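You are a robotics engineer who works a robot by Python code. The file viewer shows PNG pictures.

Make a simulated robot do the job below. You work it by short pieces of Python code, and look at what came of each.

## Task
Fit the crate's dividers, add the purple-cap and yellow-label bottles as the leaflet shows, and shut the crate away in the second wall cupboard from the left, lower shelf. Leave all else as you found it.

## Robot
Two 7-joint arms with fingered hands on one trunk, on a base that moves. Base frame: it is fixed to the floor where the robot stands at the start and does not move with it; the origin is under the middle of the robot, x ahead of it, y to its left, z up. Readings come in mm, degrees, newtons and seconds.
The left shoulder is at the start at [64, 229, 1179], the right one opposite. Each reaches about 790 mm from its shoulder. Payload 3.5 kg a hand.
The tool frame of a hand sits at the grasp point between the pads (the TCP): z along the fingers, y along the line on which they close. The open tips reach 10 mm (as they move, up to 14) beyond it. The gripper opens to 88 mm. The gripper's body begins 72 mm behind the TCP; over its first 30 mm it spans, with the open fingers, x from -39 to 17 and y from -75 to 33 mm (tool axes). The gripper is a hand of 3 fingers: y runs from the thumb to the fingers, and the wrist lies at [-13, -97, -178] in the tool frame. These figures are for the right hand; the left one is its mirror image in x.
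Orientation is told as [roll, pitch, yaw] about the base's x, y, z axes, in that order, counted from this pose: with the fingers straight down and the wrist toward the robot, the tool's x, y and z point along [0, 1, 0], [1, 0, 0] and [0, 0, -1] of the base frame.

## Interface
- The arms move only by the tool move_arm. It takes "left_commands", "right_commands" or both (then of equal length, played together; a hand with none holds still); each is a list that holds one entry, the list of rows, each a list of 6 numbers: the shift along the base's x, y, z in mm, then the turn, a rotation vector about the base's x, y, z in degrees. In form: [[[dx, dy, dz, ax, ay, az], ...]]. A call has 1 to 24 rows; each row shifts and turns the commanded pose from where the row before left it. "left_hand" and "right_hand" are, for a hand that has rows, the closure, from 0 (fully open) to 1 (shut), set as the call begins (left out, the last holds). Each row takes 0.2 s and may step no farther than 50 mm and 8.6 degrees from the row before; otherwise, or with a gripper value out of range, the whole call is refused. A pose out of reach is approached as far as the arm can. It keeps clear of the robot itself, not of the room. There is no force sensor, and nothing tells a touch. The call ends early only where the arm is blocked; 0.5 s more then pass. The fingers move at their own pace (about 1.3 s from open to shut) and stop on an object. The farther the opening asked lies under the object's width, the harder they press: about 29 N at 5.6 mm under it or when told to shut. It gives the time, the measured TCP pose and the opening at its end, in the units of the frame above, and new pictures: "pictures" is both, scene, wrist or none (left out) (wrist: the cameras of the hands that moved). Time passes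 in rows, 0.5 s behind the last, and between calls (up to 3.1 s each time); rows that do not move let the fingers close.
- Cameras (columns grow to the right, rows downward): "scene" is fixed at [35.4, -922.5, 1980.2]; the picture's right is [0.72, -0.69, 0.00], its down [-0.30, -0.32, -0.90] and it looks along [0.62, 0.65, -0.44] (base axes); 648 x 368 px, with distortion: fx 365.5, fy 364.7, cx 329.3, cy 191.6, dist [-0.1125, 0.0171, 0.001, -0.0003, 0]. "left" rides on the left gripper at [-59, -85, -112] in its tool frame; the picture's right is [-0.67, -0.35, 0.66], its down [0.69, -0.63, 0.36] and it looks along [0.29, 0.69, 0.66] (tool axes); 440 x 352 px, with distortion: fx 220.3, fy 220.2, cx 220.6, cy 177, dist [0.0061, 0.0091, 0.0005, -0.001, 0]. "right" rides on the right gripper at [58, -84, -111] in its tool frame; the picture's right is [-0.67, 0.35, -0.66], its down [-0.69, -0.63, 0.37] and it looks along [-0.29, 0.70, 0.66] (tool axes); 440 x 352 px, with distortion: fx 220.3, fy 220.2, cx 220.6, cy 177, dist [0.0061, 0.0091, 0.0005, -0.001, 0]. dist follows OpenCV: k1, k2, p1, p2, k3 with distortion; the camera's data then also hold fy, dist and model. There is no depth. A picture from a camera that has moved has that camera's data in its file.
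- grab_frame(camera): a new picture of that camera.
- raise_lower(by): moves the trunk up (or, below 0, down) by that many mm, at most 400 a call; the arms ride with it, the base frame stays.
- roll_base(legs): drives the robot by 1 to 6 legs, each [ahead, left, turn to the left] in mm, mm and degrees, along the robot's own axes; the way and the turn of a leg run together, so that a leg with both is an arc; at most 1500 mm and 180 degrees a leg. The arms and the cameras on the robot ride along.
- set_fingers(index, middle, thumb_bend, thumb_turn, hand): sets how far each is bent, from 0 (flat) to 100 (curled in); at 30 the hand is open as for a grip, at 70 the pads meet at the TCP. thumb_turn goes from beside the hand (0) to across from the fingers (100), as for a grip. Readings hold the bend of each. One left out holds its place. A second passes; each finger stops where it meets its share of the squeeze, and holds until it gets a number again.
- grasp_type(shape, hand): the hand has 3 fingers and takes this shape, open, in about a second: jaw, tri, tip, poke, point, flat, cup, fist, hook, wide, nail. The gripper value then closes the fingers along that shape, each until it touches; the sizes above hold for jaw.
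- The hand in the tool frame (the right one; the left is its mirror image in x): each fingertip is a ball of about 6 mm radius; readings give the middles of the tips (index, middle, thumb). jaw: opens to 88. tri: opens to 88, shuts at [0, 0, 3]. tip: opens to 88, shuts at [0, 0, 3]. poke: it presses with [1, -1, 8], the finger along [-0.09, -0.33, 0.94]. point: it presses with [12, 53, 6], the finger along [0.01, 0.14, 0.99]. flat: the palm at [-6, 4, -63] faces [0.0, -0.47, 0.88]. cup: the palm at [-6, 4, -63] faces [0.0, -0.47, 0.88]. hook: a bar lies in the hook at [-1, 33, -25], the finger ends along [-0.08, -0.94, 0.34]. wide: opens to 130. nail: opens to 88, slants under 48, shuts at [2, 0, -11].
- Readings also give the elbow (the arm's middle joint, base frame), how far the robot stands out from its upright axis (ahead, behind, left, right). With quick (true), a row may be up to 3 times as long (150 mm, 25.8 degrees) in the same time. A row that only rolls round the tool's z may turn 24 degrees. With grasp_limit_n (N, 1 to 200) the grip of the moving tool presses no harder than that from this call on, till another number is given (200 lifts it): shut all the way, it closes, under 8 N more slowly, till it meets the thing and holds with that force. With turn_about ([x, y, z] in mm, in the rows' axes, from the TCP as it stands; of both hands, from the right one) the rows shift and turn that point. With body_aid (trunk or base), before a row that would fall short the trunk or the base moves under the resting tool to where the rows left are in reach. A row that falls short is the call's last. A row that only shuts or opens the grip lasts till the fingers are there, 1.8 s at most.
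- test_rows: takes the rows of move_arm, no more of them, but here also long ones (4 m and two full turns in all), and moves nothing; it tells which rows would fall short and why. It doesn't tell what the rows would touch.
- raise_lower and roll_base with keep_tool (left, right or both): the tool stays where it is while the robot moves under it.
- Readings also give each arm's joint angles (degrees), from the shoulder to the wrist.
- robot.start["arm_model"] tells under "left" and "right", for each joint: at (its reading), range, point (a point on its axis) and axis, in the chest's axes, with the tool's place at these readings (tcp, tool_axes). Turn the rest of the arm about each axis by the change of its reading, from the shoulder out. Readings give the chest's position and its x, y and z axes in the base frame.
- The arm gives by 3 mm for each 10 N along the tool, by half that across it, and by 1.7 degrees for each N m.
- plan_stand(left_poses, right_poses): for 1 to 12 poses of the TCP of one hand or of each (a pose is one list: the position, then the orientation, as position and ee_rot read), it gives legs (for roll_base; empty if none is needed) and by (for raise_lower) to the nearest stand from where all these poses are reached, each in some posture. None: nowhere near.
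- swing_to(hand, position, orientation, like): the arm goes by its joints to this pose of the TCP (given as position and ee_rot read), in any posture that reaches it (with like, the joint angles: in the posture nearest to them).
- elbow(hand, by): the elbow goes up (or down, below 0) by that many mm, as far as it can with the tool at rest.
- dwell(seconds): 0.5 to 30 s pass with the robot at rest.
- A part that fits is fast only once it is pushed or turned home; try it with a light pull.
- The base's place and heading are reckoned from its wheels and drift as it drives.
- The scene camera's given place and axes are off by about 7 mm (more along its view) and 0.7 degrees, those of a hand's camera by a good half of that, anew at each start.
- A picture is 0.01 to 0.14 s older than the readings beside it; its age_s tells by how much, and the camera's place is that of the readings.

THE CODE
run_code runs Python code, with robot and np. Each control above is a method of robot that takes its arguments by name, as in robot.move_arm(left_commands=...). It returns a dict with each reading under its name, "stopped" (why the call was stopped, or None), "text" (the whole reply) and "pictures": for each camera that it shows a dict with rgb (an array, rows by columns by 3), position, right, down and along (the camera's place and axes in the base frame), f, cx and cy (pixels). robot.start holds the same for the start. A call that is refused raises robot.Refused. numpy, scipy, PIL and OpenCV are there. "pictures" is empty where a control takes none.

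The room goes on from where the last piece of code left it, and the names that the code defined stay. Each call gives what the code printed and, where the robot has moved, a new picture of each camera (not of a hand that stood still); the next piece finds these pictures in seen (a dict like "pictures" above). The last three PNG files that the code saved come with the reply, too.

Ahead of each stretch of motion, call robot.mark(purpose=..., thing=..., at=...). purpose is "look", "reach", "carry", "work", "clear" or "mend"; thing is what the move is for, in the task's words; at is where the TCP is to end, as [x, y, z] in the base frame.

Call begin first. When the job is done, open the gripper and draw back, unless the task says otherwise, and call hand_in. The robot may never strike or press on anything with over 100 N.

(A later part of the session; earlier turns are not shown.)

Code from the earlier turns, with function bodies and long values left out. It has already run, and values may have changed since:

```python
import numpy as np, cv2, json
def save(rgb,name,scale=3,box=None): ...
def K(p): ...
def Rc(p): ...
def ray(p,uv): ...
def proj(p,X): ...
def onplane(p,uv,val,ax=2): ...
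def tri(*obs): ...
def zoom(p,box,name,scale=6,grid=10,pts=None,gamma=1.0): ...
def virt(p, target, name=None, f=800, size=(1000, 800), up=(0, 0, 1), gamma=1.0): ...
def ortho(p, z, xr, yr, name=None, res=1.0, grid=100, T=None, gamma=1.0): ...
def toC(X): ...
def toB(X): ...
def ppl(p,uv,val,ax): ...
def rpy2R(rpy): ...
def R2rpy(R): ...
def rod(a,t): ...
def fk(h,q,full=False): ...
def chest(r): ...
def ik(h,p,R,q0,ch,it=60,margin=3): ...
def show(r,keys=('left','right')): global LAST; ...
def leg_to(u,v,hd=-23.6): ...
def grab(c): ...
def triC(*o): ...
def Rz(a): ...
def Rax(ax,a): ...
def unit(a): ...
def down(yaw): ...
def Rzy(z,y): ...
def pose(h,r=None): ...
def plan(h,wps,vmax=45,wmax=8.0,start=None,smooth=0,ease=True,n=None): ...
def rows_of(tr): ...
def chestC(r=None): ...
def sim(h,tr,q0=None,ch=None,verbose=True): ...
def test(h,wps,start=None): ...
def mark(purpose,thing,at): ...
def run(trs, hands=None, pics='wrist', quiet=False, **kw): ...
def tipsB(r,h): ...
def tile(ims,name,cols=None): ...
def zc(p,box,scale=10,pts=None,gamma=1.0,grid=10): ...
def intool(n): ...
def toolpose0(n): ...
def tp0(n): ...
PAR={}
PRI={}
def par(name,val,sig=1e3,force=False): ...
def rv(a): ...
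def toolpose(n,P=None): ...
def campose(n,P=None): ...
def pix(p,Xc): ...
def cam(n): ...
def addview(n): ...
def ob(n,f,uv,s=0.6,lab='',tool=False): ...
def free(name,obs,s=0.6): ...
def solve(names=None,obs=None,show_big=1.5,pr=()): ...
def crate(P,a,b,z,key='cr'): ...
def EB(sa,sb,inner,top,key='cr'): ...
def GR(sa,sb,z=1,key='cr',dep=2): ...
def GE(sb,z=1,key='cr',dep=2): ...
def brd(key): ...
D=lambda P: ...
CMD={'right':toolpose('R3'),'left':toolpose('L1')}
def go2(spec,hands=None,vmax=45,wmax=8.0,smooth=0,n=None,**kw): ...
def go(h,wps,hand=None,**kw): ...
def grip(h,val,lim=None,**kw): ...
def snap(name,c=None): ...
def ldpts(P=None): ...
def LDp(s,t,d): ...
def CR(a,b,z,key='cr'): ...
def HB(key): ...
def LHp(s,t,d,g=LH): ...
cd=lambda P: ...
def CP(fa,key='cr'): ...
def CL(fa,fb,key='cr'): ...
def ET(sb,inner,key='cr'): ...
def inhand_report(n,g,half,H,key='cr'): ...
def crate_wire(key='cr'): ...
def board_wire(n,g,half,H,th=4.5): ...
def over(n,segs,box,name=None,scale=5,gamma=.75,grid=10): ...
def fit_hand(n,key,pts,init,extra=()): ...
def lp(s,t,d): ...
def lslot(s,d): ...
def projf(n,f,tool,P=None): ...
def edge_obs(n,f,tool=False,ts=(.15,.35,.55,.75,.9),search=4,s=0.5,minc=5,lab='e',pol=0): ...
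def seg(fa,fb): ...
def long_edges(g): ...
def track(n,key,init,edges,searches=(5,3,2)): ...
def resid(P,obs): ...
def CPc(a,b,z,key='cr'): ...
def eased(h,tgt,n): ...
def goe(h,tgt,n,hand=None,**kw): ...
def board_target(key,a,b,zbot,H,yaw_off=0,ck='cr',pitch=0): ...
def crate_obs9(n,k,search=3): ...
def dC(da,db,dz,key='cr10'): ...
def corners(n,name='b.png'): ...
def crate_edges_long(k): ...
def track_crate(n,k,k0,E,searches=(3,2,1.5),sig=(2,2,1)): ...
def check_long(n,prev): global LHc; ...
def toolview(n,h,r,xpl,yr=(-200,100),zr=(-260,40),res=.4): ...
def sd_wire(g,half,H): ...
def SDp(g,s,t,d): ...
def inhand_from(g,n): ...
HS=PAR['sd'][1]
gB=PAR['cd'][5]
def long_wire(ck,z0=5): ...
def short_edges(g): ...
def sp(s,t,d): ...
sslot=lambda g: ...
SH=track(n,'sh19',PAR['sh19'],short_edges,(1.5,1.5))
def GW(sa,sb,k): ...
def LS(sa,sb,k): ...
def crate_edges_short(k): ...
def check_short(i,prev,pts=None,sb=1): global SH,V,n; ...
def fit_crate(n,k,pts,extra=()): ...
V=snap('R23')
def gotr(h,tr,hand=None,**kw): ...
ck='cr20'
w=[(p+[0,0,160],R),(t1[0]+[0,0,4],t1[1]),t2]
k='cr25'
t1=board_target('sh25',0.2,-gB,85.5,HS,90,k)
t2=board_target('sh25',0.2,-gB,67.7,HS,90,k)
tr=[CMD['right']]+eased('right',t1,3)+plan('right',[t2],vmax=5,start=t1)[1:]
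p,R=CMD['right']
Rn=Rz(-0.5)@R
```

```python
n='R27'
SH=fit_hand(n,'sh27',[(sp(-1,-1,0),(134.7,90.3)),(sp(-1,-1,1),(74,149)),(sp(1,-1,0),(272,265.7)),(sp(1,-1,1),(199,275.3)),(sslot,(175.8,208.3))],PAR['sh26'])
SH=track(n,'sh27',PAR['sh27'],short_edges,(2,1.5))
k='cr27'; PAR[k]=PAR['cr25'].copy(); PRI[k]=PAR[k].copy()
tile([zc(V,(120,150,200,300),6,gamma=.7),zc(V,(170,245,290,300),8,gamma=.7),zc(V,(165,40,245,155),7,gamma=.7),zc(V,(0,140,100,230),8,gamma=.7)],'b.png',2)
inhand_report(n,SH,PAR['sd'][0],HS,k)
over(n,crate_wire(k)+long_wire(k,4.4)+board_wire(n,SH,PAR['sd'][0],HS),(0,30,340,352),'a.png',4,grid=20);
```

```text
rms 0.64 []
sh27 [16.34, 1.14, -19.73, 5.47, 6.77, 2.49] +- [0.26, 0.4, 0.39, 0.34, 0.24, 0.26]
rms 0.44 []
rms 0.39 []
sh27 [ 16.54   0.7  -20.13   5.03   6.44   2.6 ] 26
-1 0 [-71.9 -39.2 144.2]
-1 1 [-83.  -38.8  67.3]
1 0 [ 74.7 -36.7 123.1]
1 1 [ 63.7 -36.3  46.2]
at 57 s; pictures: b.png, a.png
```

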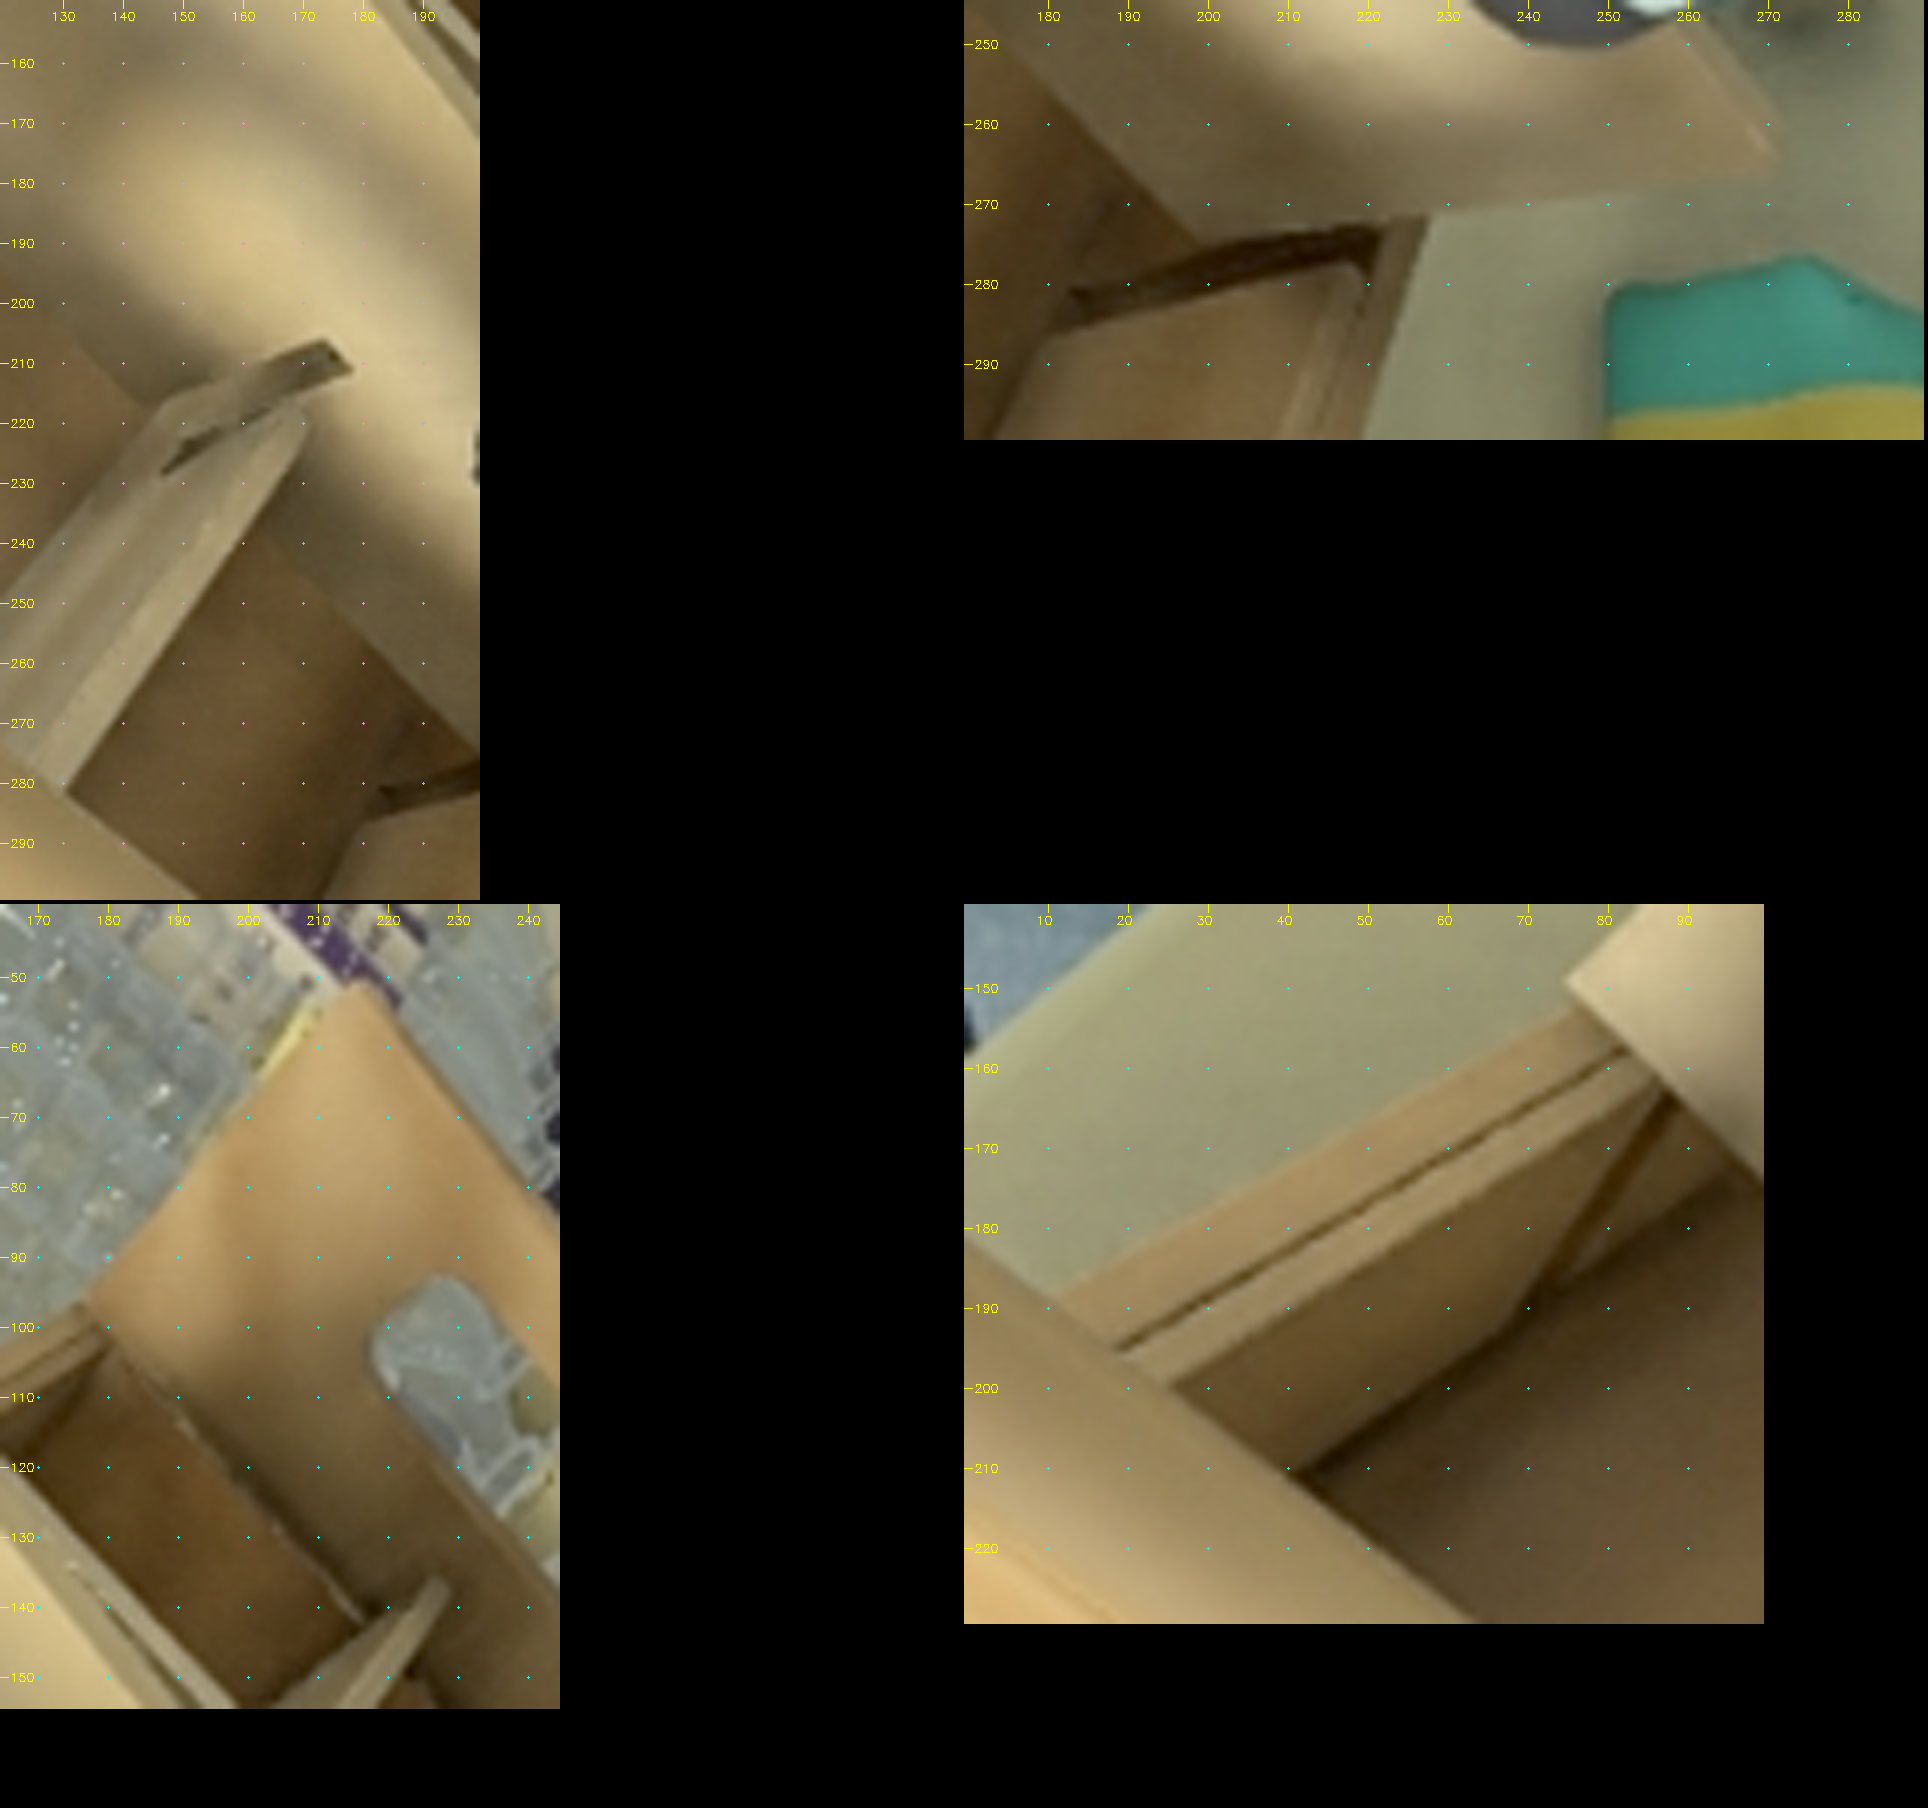

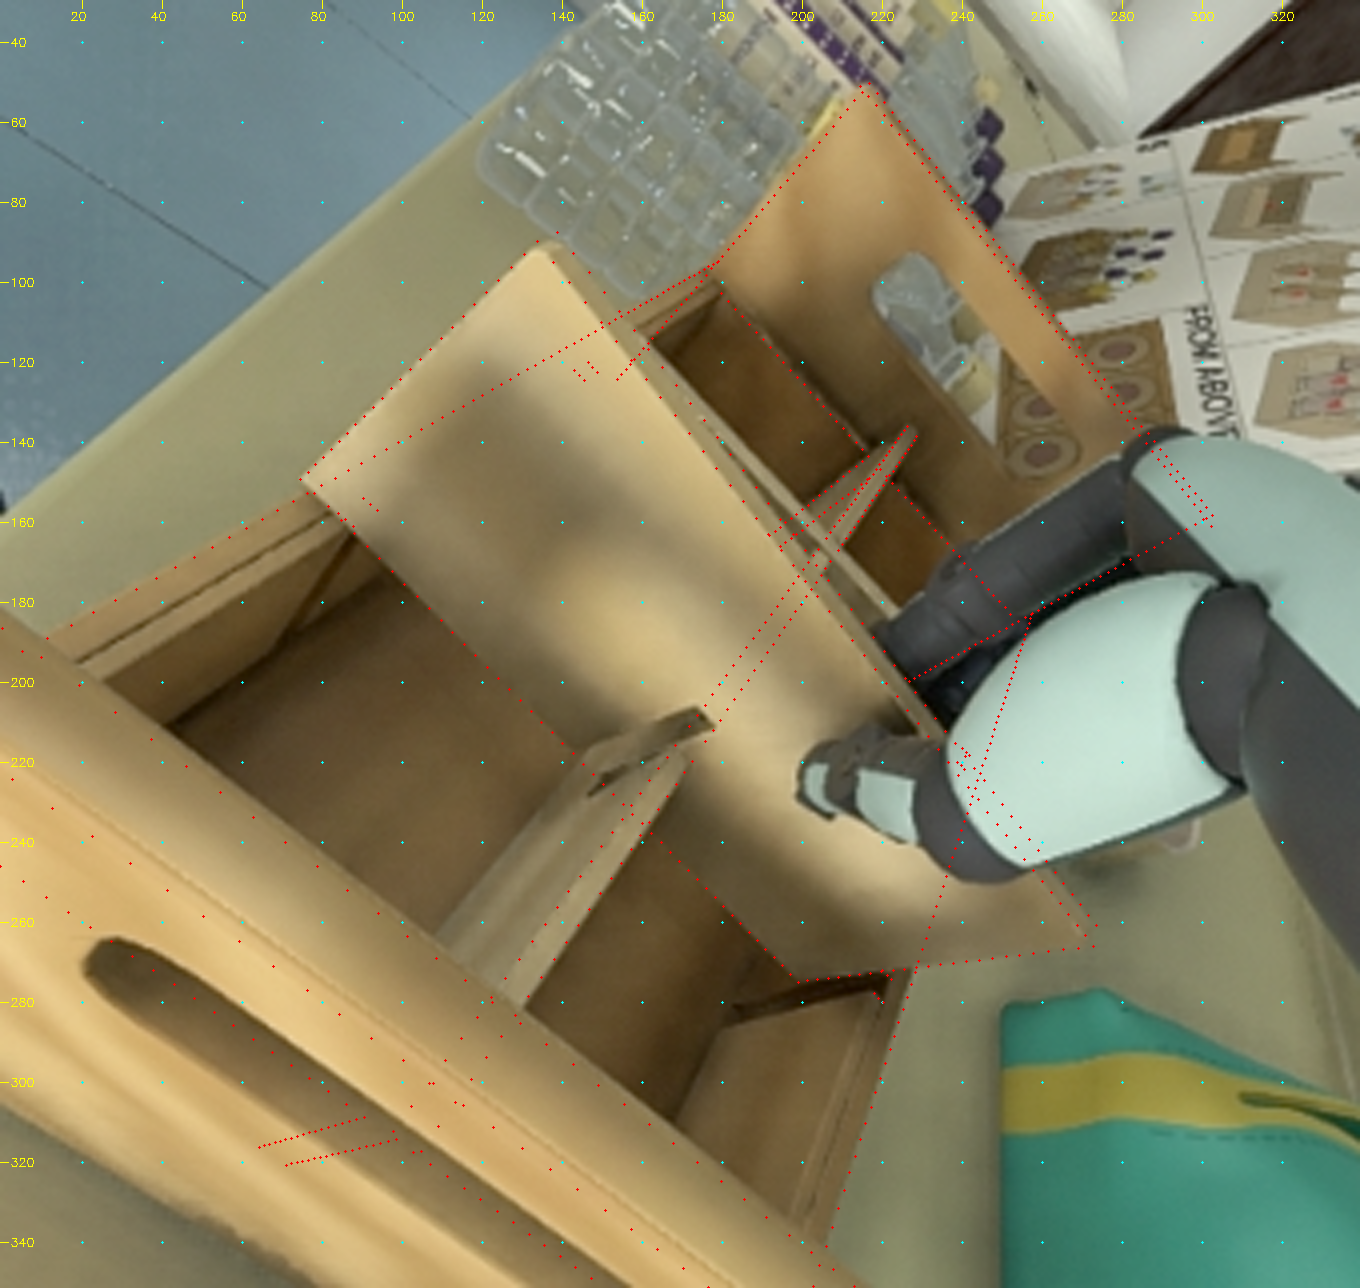

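```python
k='cr27'
fit_crate('R27',k,[(GR(1,-1,1,k,0),(218.3,273.7)),(GR(1,-1,0,k,0),(181.5,283.3)),(GR(-1,-1,0,k,0),(71.5,189.5)),(EB(-1,1,1,1,k),(215,50))])
inhand_report('R27',SH,PAR['sd'][0],HS,k)
CMD['right']=toolpose('R27'); p,R=CMD['right']
mark('mend',"the crate's short divider",board_target('sh27',0,-gB,68,HS,90,k)[0])
t2=board_target('sh27',0.2,-gB,68.5,HS,90,k)
tr=[CMD['right']]+[(a+[0,0,1.5*np.sin(np.pi*(i+1)/5)],b) for i,(a,b) in enumerate(eased('right',t2,5))]
r=gotr('right',tr)
check_short(28,27,sb=-1)
```

```text
rms 1.93 [('R27', 'g', [2.0, 0.1]), ('R27', 'g', [-0.8, -1.3])]
cr27 [915.92, -235.68, -15.2] +- [0.81, 0.8, 0.23]
v_R27 [0.04, -0.14, 0.38, -0.06, -0.01, 0.0] +- [0.74, 0.74, 0.45, 0.1, 0.1, 0.1]
-1 0 [-71.4 -40.2 144.5]
-1 1 [-82.4 -39.8  67.7]
1 0 [ 75.3 -37.6 123.5]
1 1 [ 64.3 -37.2  46.6]
t 58.2 stopped None
right C [ 925.8 -273.7  947.1] gap 0.0 z [ 0.128  0.057 -0.99 ] y [0.214 0.973 0.084] q [55.7, 63.7, -41.0, 107.0, 112.6, -69.7, -13.1] elbow [ 693.3 -579.7 1084.9]
  read-cmd [ 0.9  0.7 -2.3] [-0.05  0.08 -0.08]
rms 2.85 []
rms 1.91 []
rms 0.71 []
rms 0.72 [('R28', 'e', [1.5, 0.0])]
sh28 [ 18.18   2.52 -20.54   8.51   0.67   3.42] 27
-1 0 [-74.6 -32.9 136.9]
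-1 1 [-66.9 -37.6  59.7]
1 0 [ 72.9 -35.8 151.7]
1 1 [ 80.5 -40.5  74.6]
at 58 s; pictures: scene, right, a.png, b.png
```

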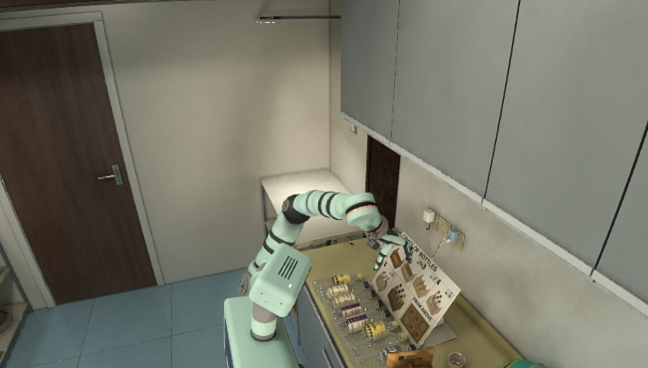

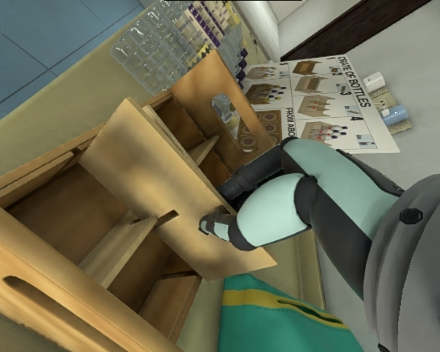

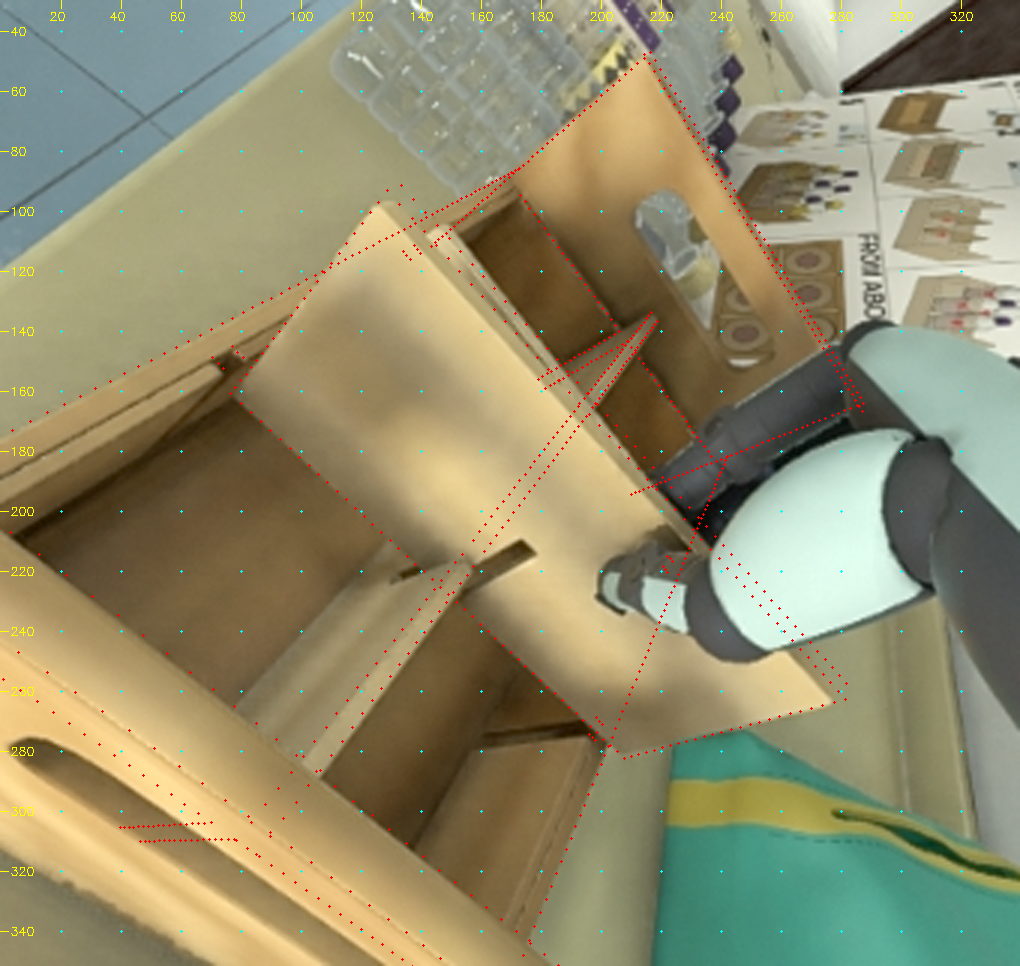

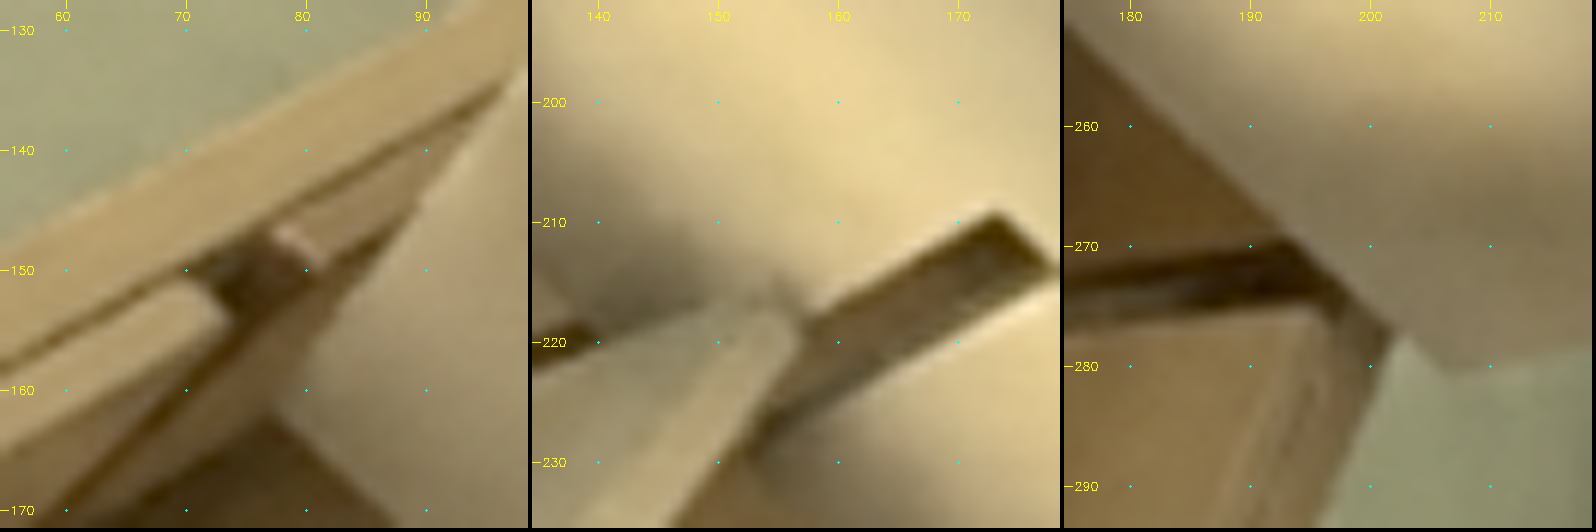

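```python
n='R28'
SH=fit_hand(n,'sh28',[(sp(-1,-1,0),(125.7,96.3)),(sp(-1,-1,1),(76.3,161.7)),(sp(1,-1,0),(277.7,264.3)),(sp(1,-1,1),(206.3,281.3)),(sslot,(175.7,211.4))],PAR['sh26'])
SH=track(n,'sh28',PAR['sh28'],short_edges,(1.5,1.5))
k='cr28'
fit_crate(n,k,[(GR(-1,-1,1,k,0),(78,152.3)),(GW(-1,-1,k),(73.5,148.3)),(GR(1,-1,1,k,0),(195.3,272.3)),(EB(-1,1,1,1,k),(214.3,48))])
inhand_report(n,SH,PAR['sd'][0],HS,k)
CMD['right']=toolpose(n)
t2=board_target('sh28',0.3,-gB,68,HS,90,k)
tr=[CMD['right']]+[(a+[0,0,3*np.sin(np.pi*(i+1)/5)],b) for i,(a,b) in enumerate(eased('right',t2,5))]
r=gotr('right',tr)
def check_short(i,prev,sb=-1,srch=(3,2,1.5)):
    global SH,n,V
    n='R%d'%i; V=snap(n)
    SH=track(n,'sh%d'%i,PAR['sh%d'%prev],short_edges,srch)
    k='cr%d'%prev; par('cr%d'%i,PAR[k],[2,2,1],force=True)
    inhand_report(n,SH,PAR['sd'][0],HS,k)
    W=crate_wire(k)+long_wire(k,4.4)+board_wire(n,SH,PAR['sd'][0],HS)
    over(n,W,(0,30,340,352),'a.png',3,grid=20)
    ims=[]
    for f in [GR(-1,sb,1,k,0),LS(0,sb,k),GR(1,sb,1,k,0)]:
        u,v=proj(cam(n),f(PAR))[0].round().astype(int); ims.append(zc(V,(max(u-22,0),v-22,u+22,min(352,v+22)),12,gamma=.7))
    tile(ims,'b.png')
check_short(29,28)
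```

```text
rms 0.51 []
sh28 [18.34, 1.63, -17.94, 7.17, 0.66, 3.45] +- [0.29, 0.38, 0.38, 0.33, 0.26, 0.27]
rms 0.22 []
rms 0.22 []
sh28 [ 18.4    1.16 -18.11   6.55   0.53   3.49] 28
rms 1.51 [('R28', 'g', [1.9, 0.0])]
cr28 [916.38, -236.23, -15.09] +- [0.77, 0.8, 0.2]
v_R28 [-0.07, 0.09, 0.42, -0.05, -0.03, -0.0] +- [0.74, 0.74, 0.47, 0.1, 0.1, 0.1]
-1 0 [-75.2 -33.3 134.6]
-1 1 [-67.3 -35.4  57.4]
1 0 [ 72.2 -36.7 149.7]
1 1 [ 80.1 -38.8  72.5]
t 59.7 stopped None
right C [ 925.8 -275.4  950.1] gap 0.0 z [ 0.036  0.106 -0.994] y [0.196 0.974 0.111] q [56.4, 62.7, -40.8, 102.3, 121.3, -72.9, -16.2] elbow [ 697.3 -575.5 1081.5]
  read-cmd [ 0.3 -0.7  1. ] [-0.14 -0.04  0.14]
rms 0.17 []
rms 0.17 []
rms 0.17 []
sh29 [ 18.51   1.13 -17.84   5.94  -0.07   3.88] 27
-1 0 [-74.2 -36.6 144.9]
-1 1 [-73.3 -35.9  67.3]
1 0 [ 74.  -37.4 146.5]
1 1 [ 74.8 -36.7  68.8]
at 60 s; pictures: scene, right, a.png, b.png
```

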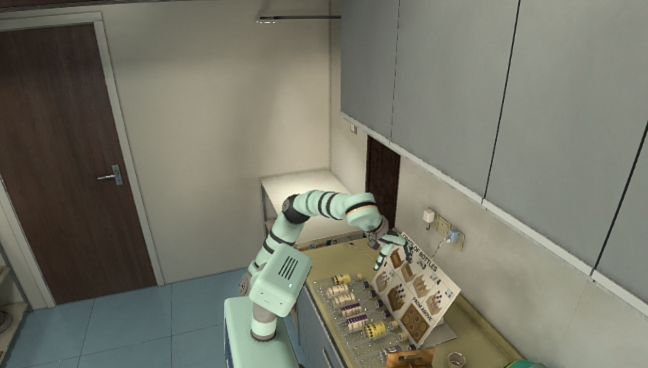

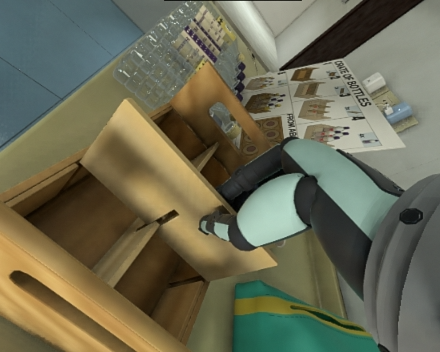

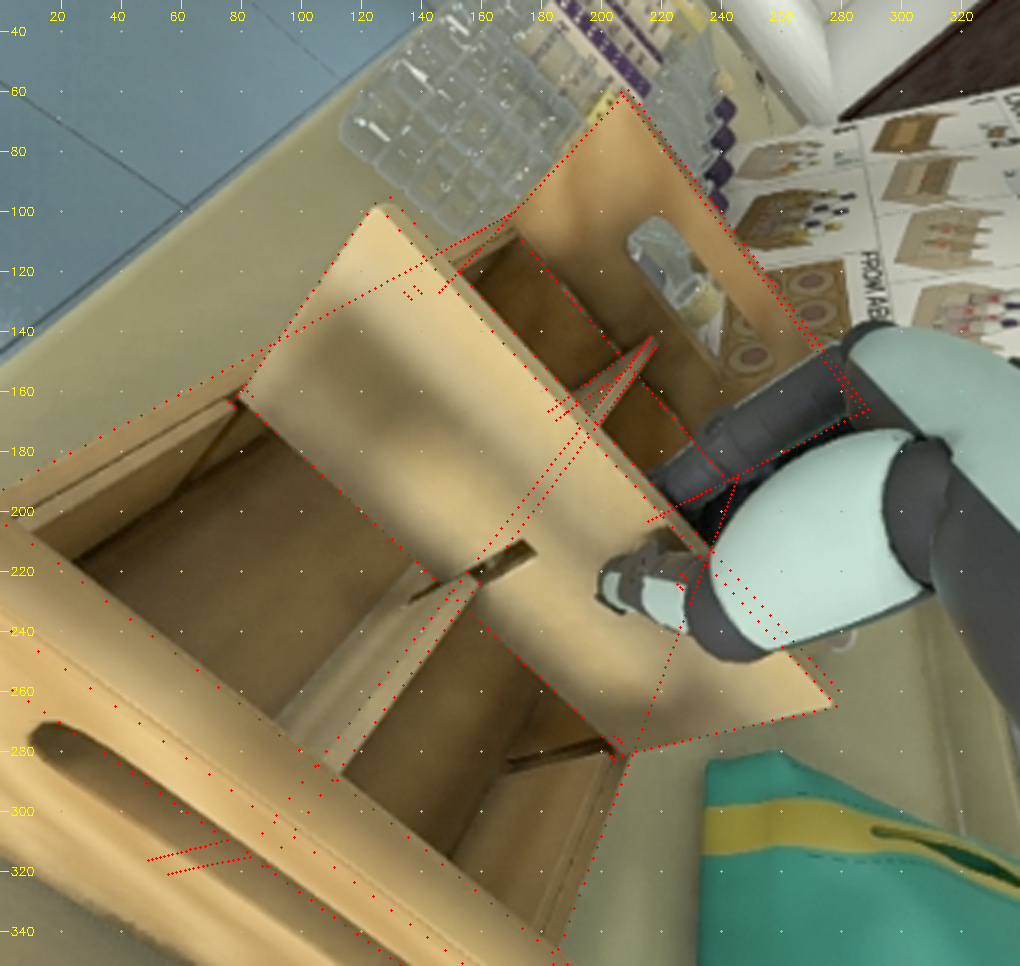

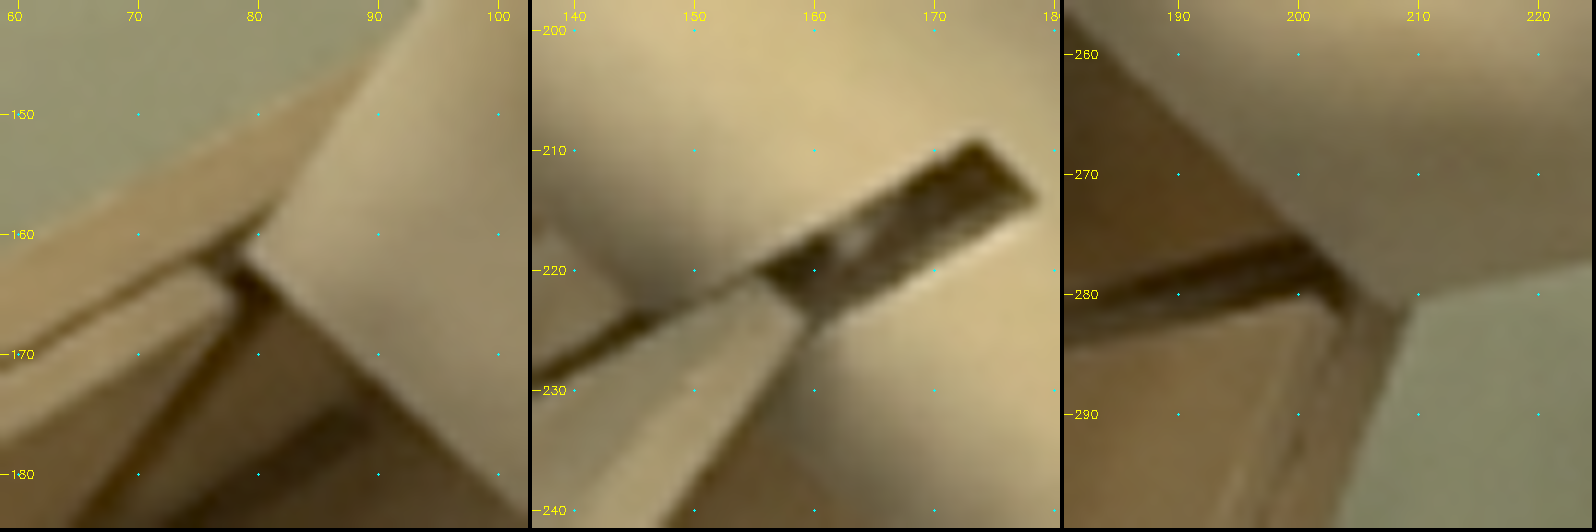

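```python
mark('work',"the crate's short divider",board_target('sh29',0,-gB,5,HS,90,'cr28')[0])
p,R=CMD['right']
r=go('right',[(p+dC(-0.5,-0.2,-2.5),R),(p+dC(-0.6,-0.2,-8),R)],vmax=3)
check_short(30,29)
```

```text
t 60.7 stopped None
right C [ 923.8 -274.   943.1] gap 0.0 z [ 0.038  0.108 -0.993] y [0.195 0.974 0.113] q [55.5, 62.4, -40.8, 102.3, 120.7, -72.4, -16.8] elbow [ 692.1 -573.9 1079. ]
   right read-cmd [-1.1  0.7  2. ] [-0.06 -0.16  0.23]
rms 1.09 []
rms 0.16 []
rms 0.16 []
sh30 [ 19.64   1.55 -17.33   6.78  -2.16   3.98] 27
-1 0 [-77.3 -36.9 135.1]
-1 1 [-73.4 -37.1  57.6]
1 0 [ 70.8 -38.  142.4]
1 1 [ 74.6 -38.3  64.9]
at 61 s; pictures: scene, right, a.png, b.png
```

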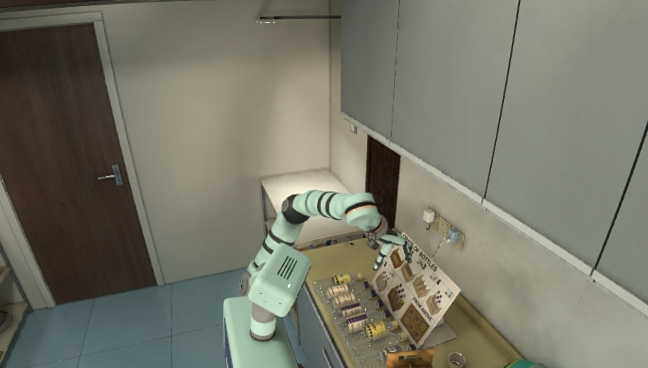

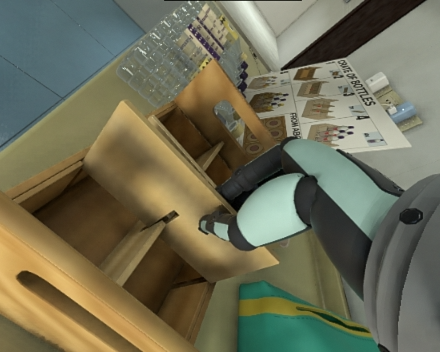

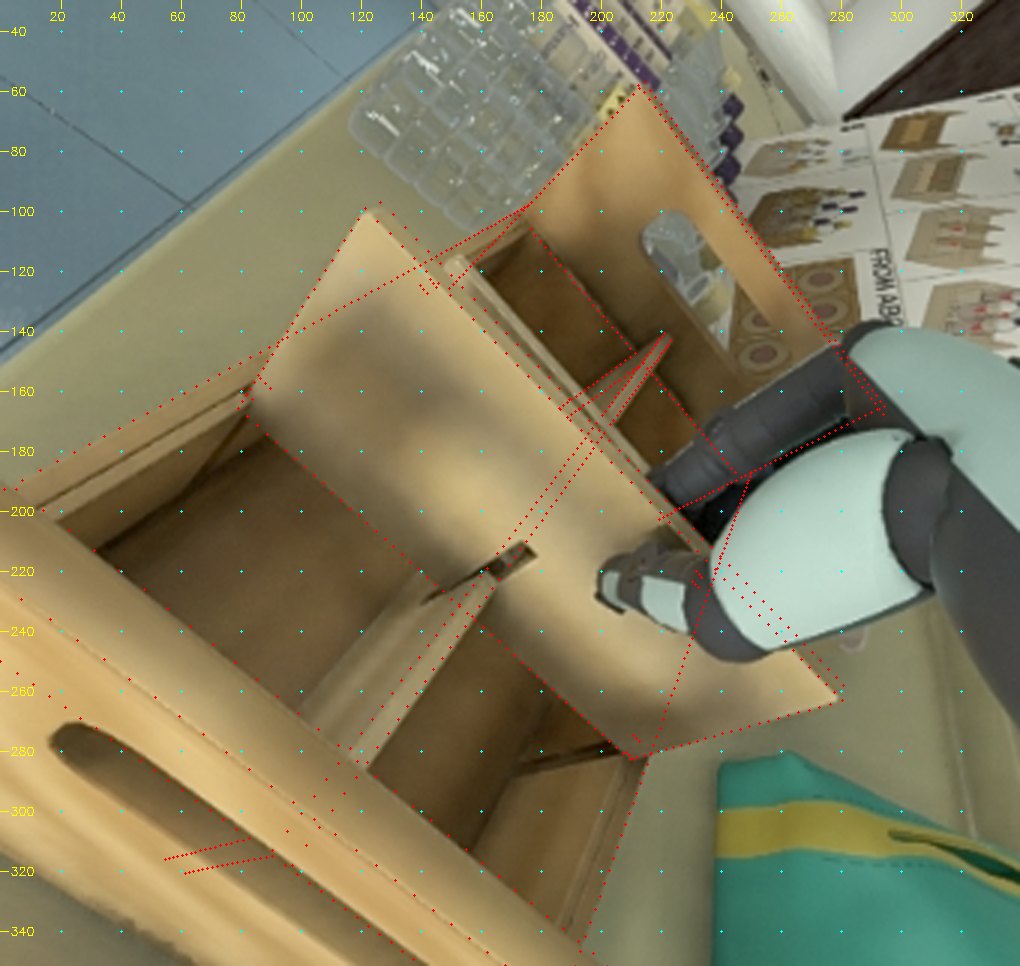

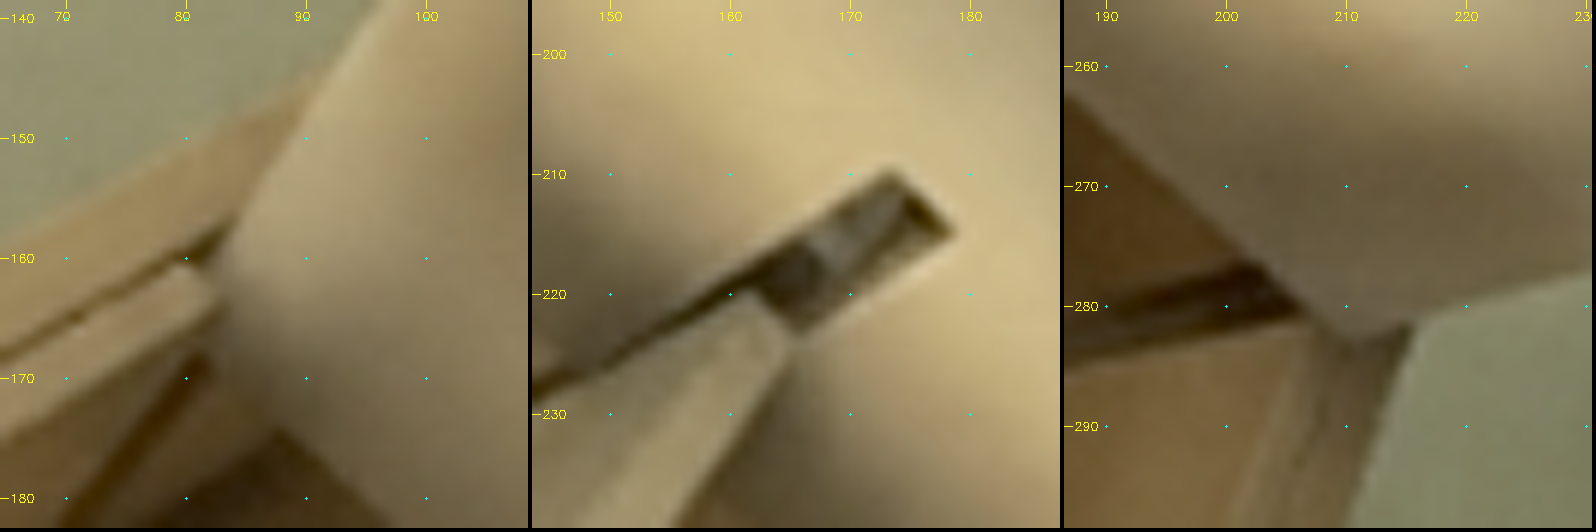

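```python
p,R=CMD['right']; Rn=Rz(1.0)@R
r=go('right',[(p+dC(-0.5,0.9,2.5),Rn),(p+dC(-0.7,1.2,-1.5),Rn)],vmax=2.2)
check_short(31,30,srch=(4,2,1.5))
```

```text
t 61.7 stopped None
right C [ 922.8 -273.4  942.4] gap 0.0 z [ 0.034  0.109 -0.993] y [0.181 0.977 0.113] q [55.5, 62.0, -40.9, 102.0, 121.3, -72.9, -17.8] elbow [ 692.3 -573.  1075.9]
   right read-cmd [-1.7 -0.   2.8] [-0.04 -0.06  0.04]
rms 0.93 []
rms 0.21 []
rms 0.21 []
sh31 [ 19.91   2.09 -17.02   7.57  -3.     4.79] 26
-1 0 [-78.2 -35.6 132.5]
-1 1 [-73.3 -36.9  55. ]
1 0 [ 69.7 -36.6 141.9]
1 1 [ 74.6 -37.9  64.4]
at 62 s; pictures: scene, a.png, b.png
```

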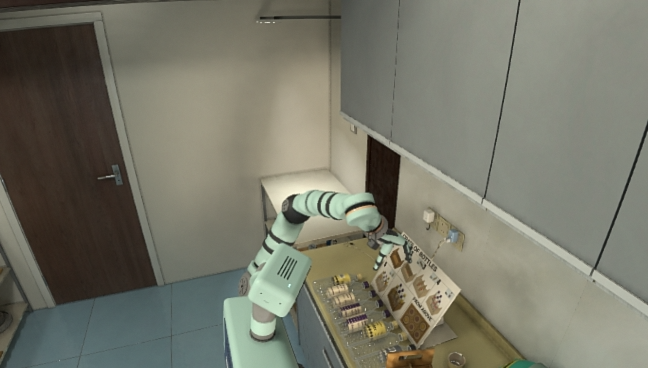

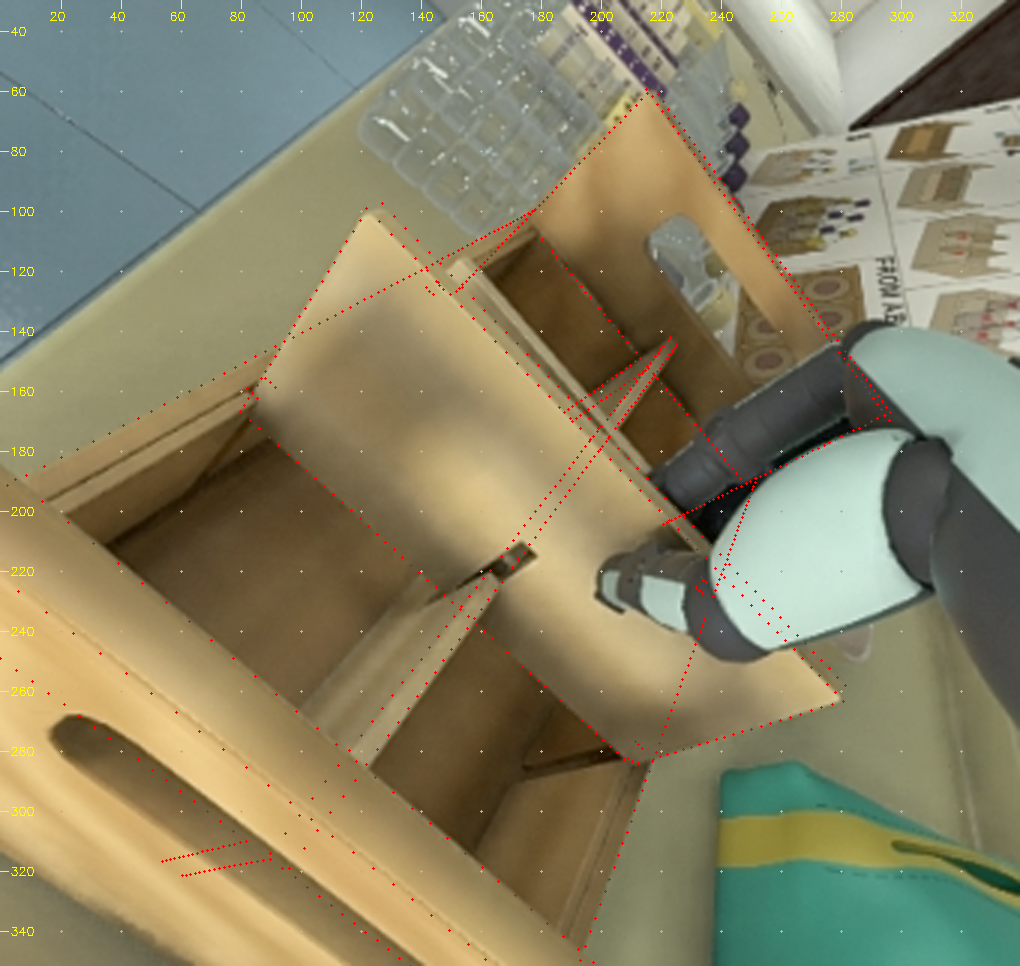

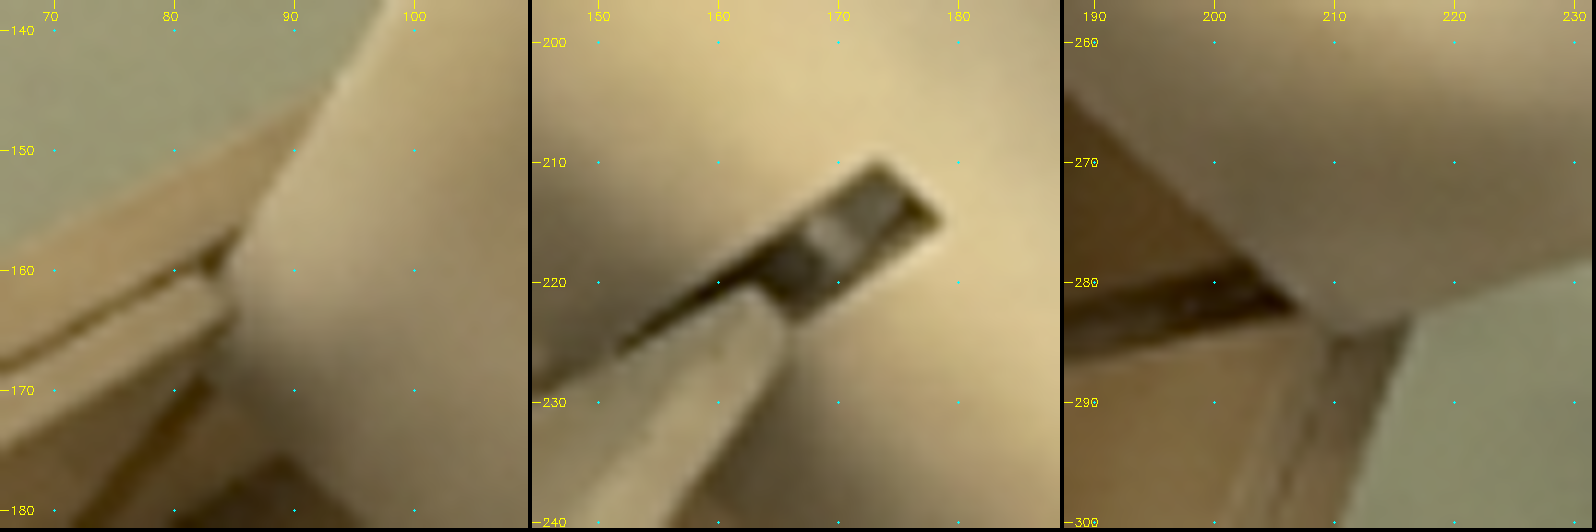

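```python
p,R=CMD['right']
r=go('right',[(p+dC(-0.8,0,5.5),R)],vmax=1.9)
check_short(32,31,srch=(5,3,1.5))
```

```text
t 62.8 stopped None
right C [ 925.2 -271.7  945.2] gap 0.0 z [ 0.034  0.107 -0.994] y [0.181 0.977 0.111] q [56.0, 62.2, -40.9, 102.2, 121.5, -73.1, -17.2] elbow [ 695.5 -571.9 1076.8]
   right read-cmd [1.4 1.5 0.1] [-0.14 -0.04  0.04]
rms 1.29 []
rms 0.15 []
rms 0.15 []
sh32 [ 19.26   1.92 -17.15   7.59  -1.65   4.36] 27
-1 0 [-76.8 -34.6 137.7]
-1 1 [-73.7 -36.   60.1]
1 0 [ 71.3 -34.2 143.6]
1 1 [ 74.4 -35.6  66. ]
at 63 s; pictures: scene, right, a.png, b.png
```

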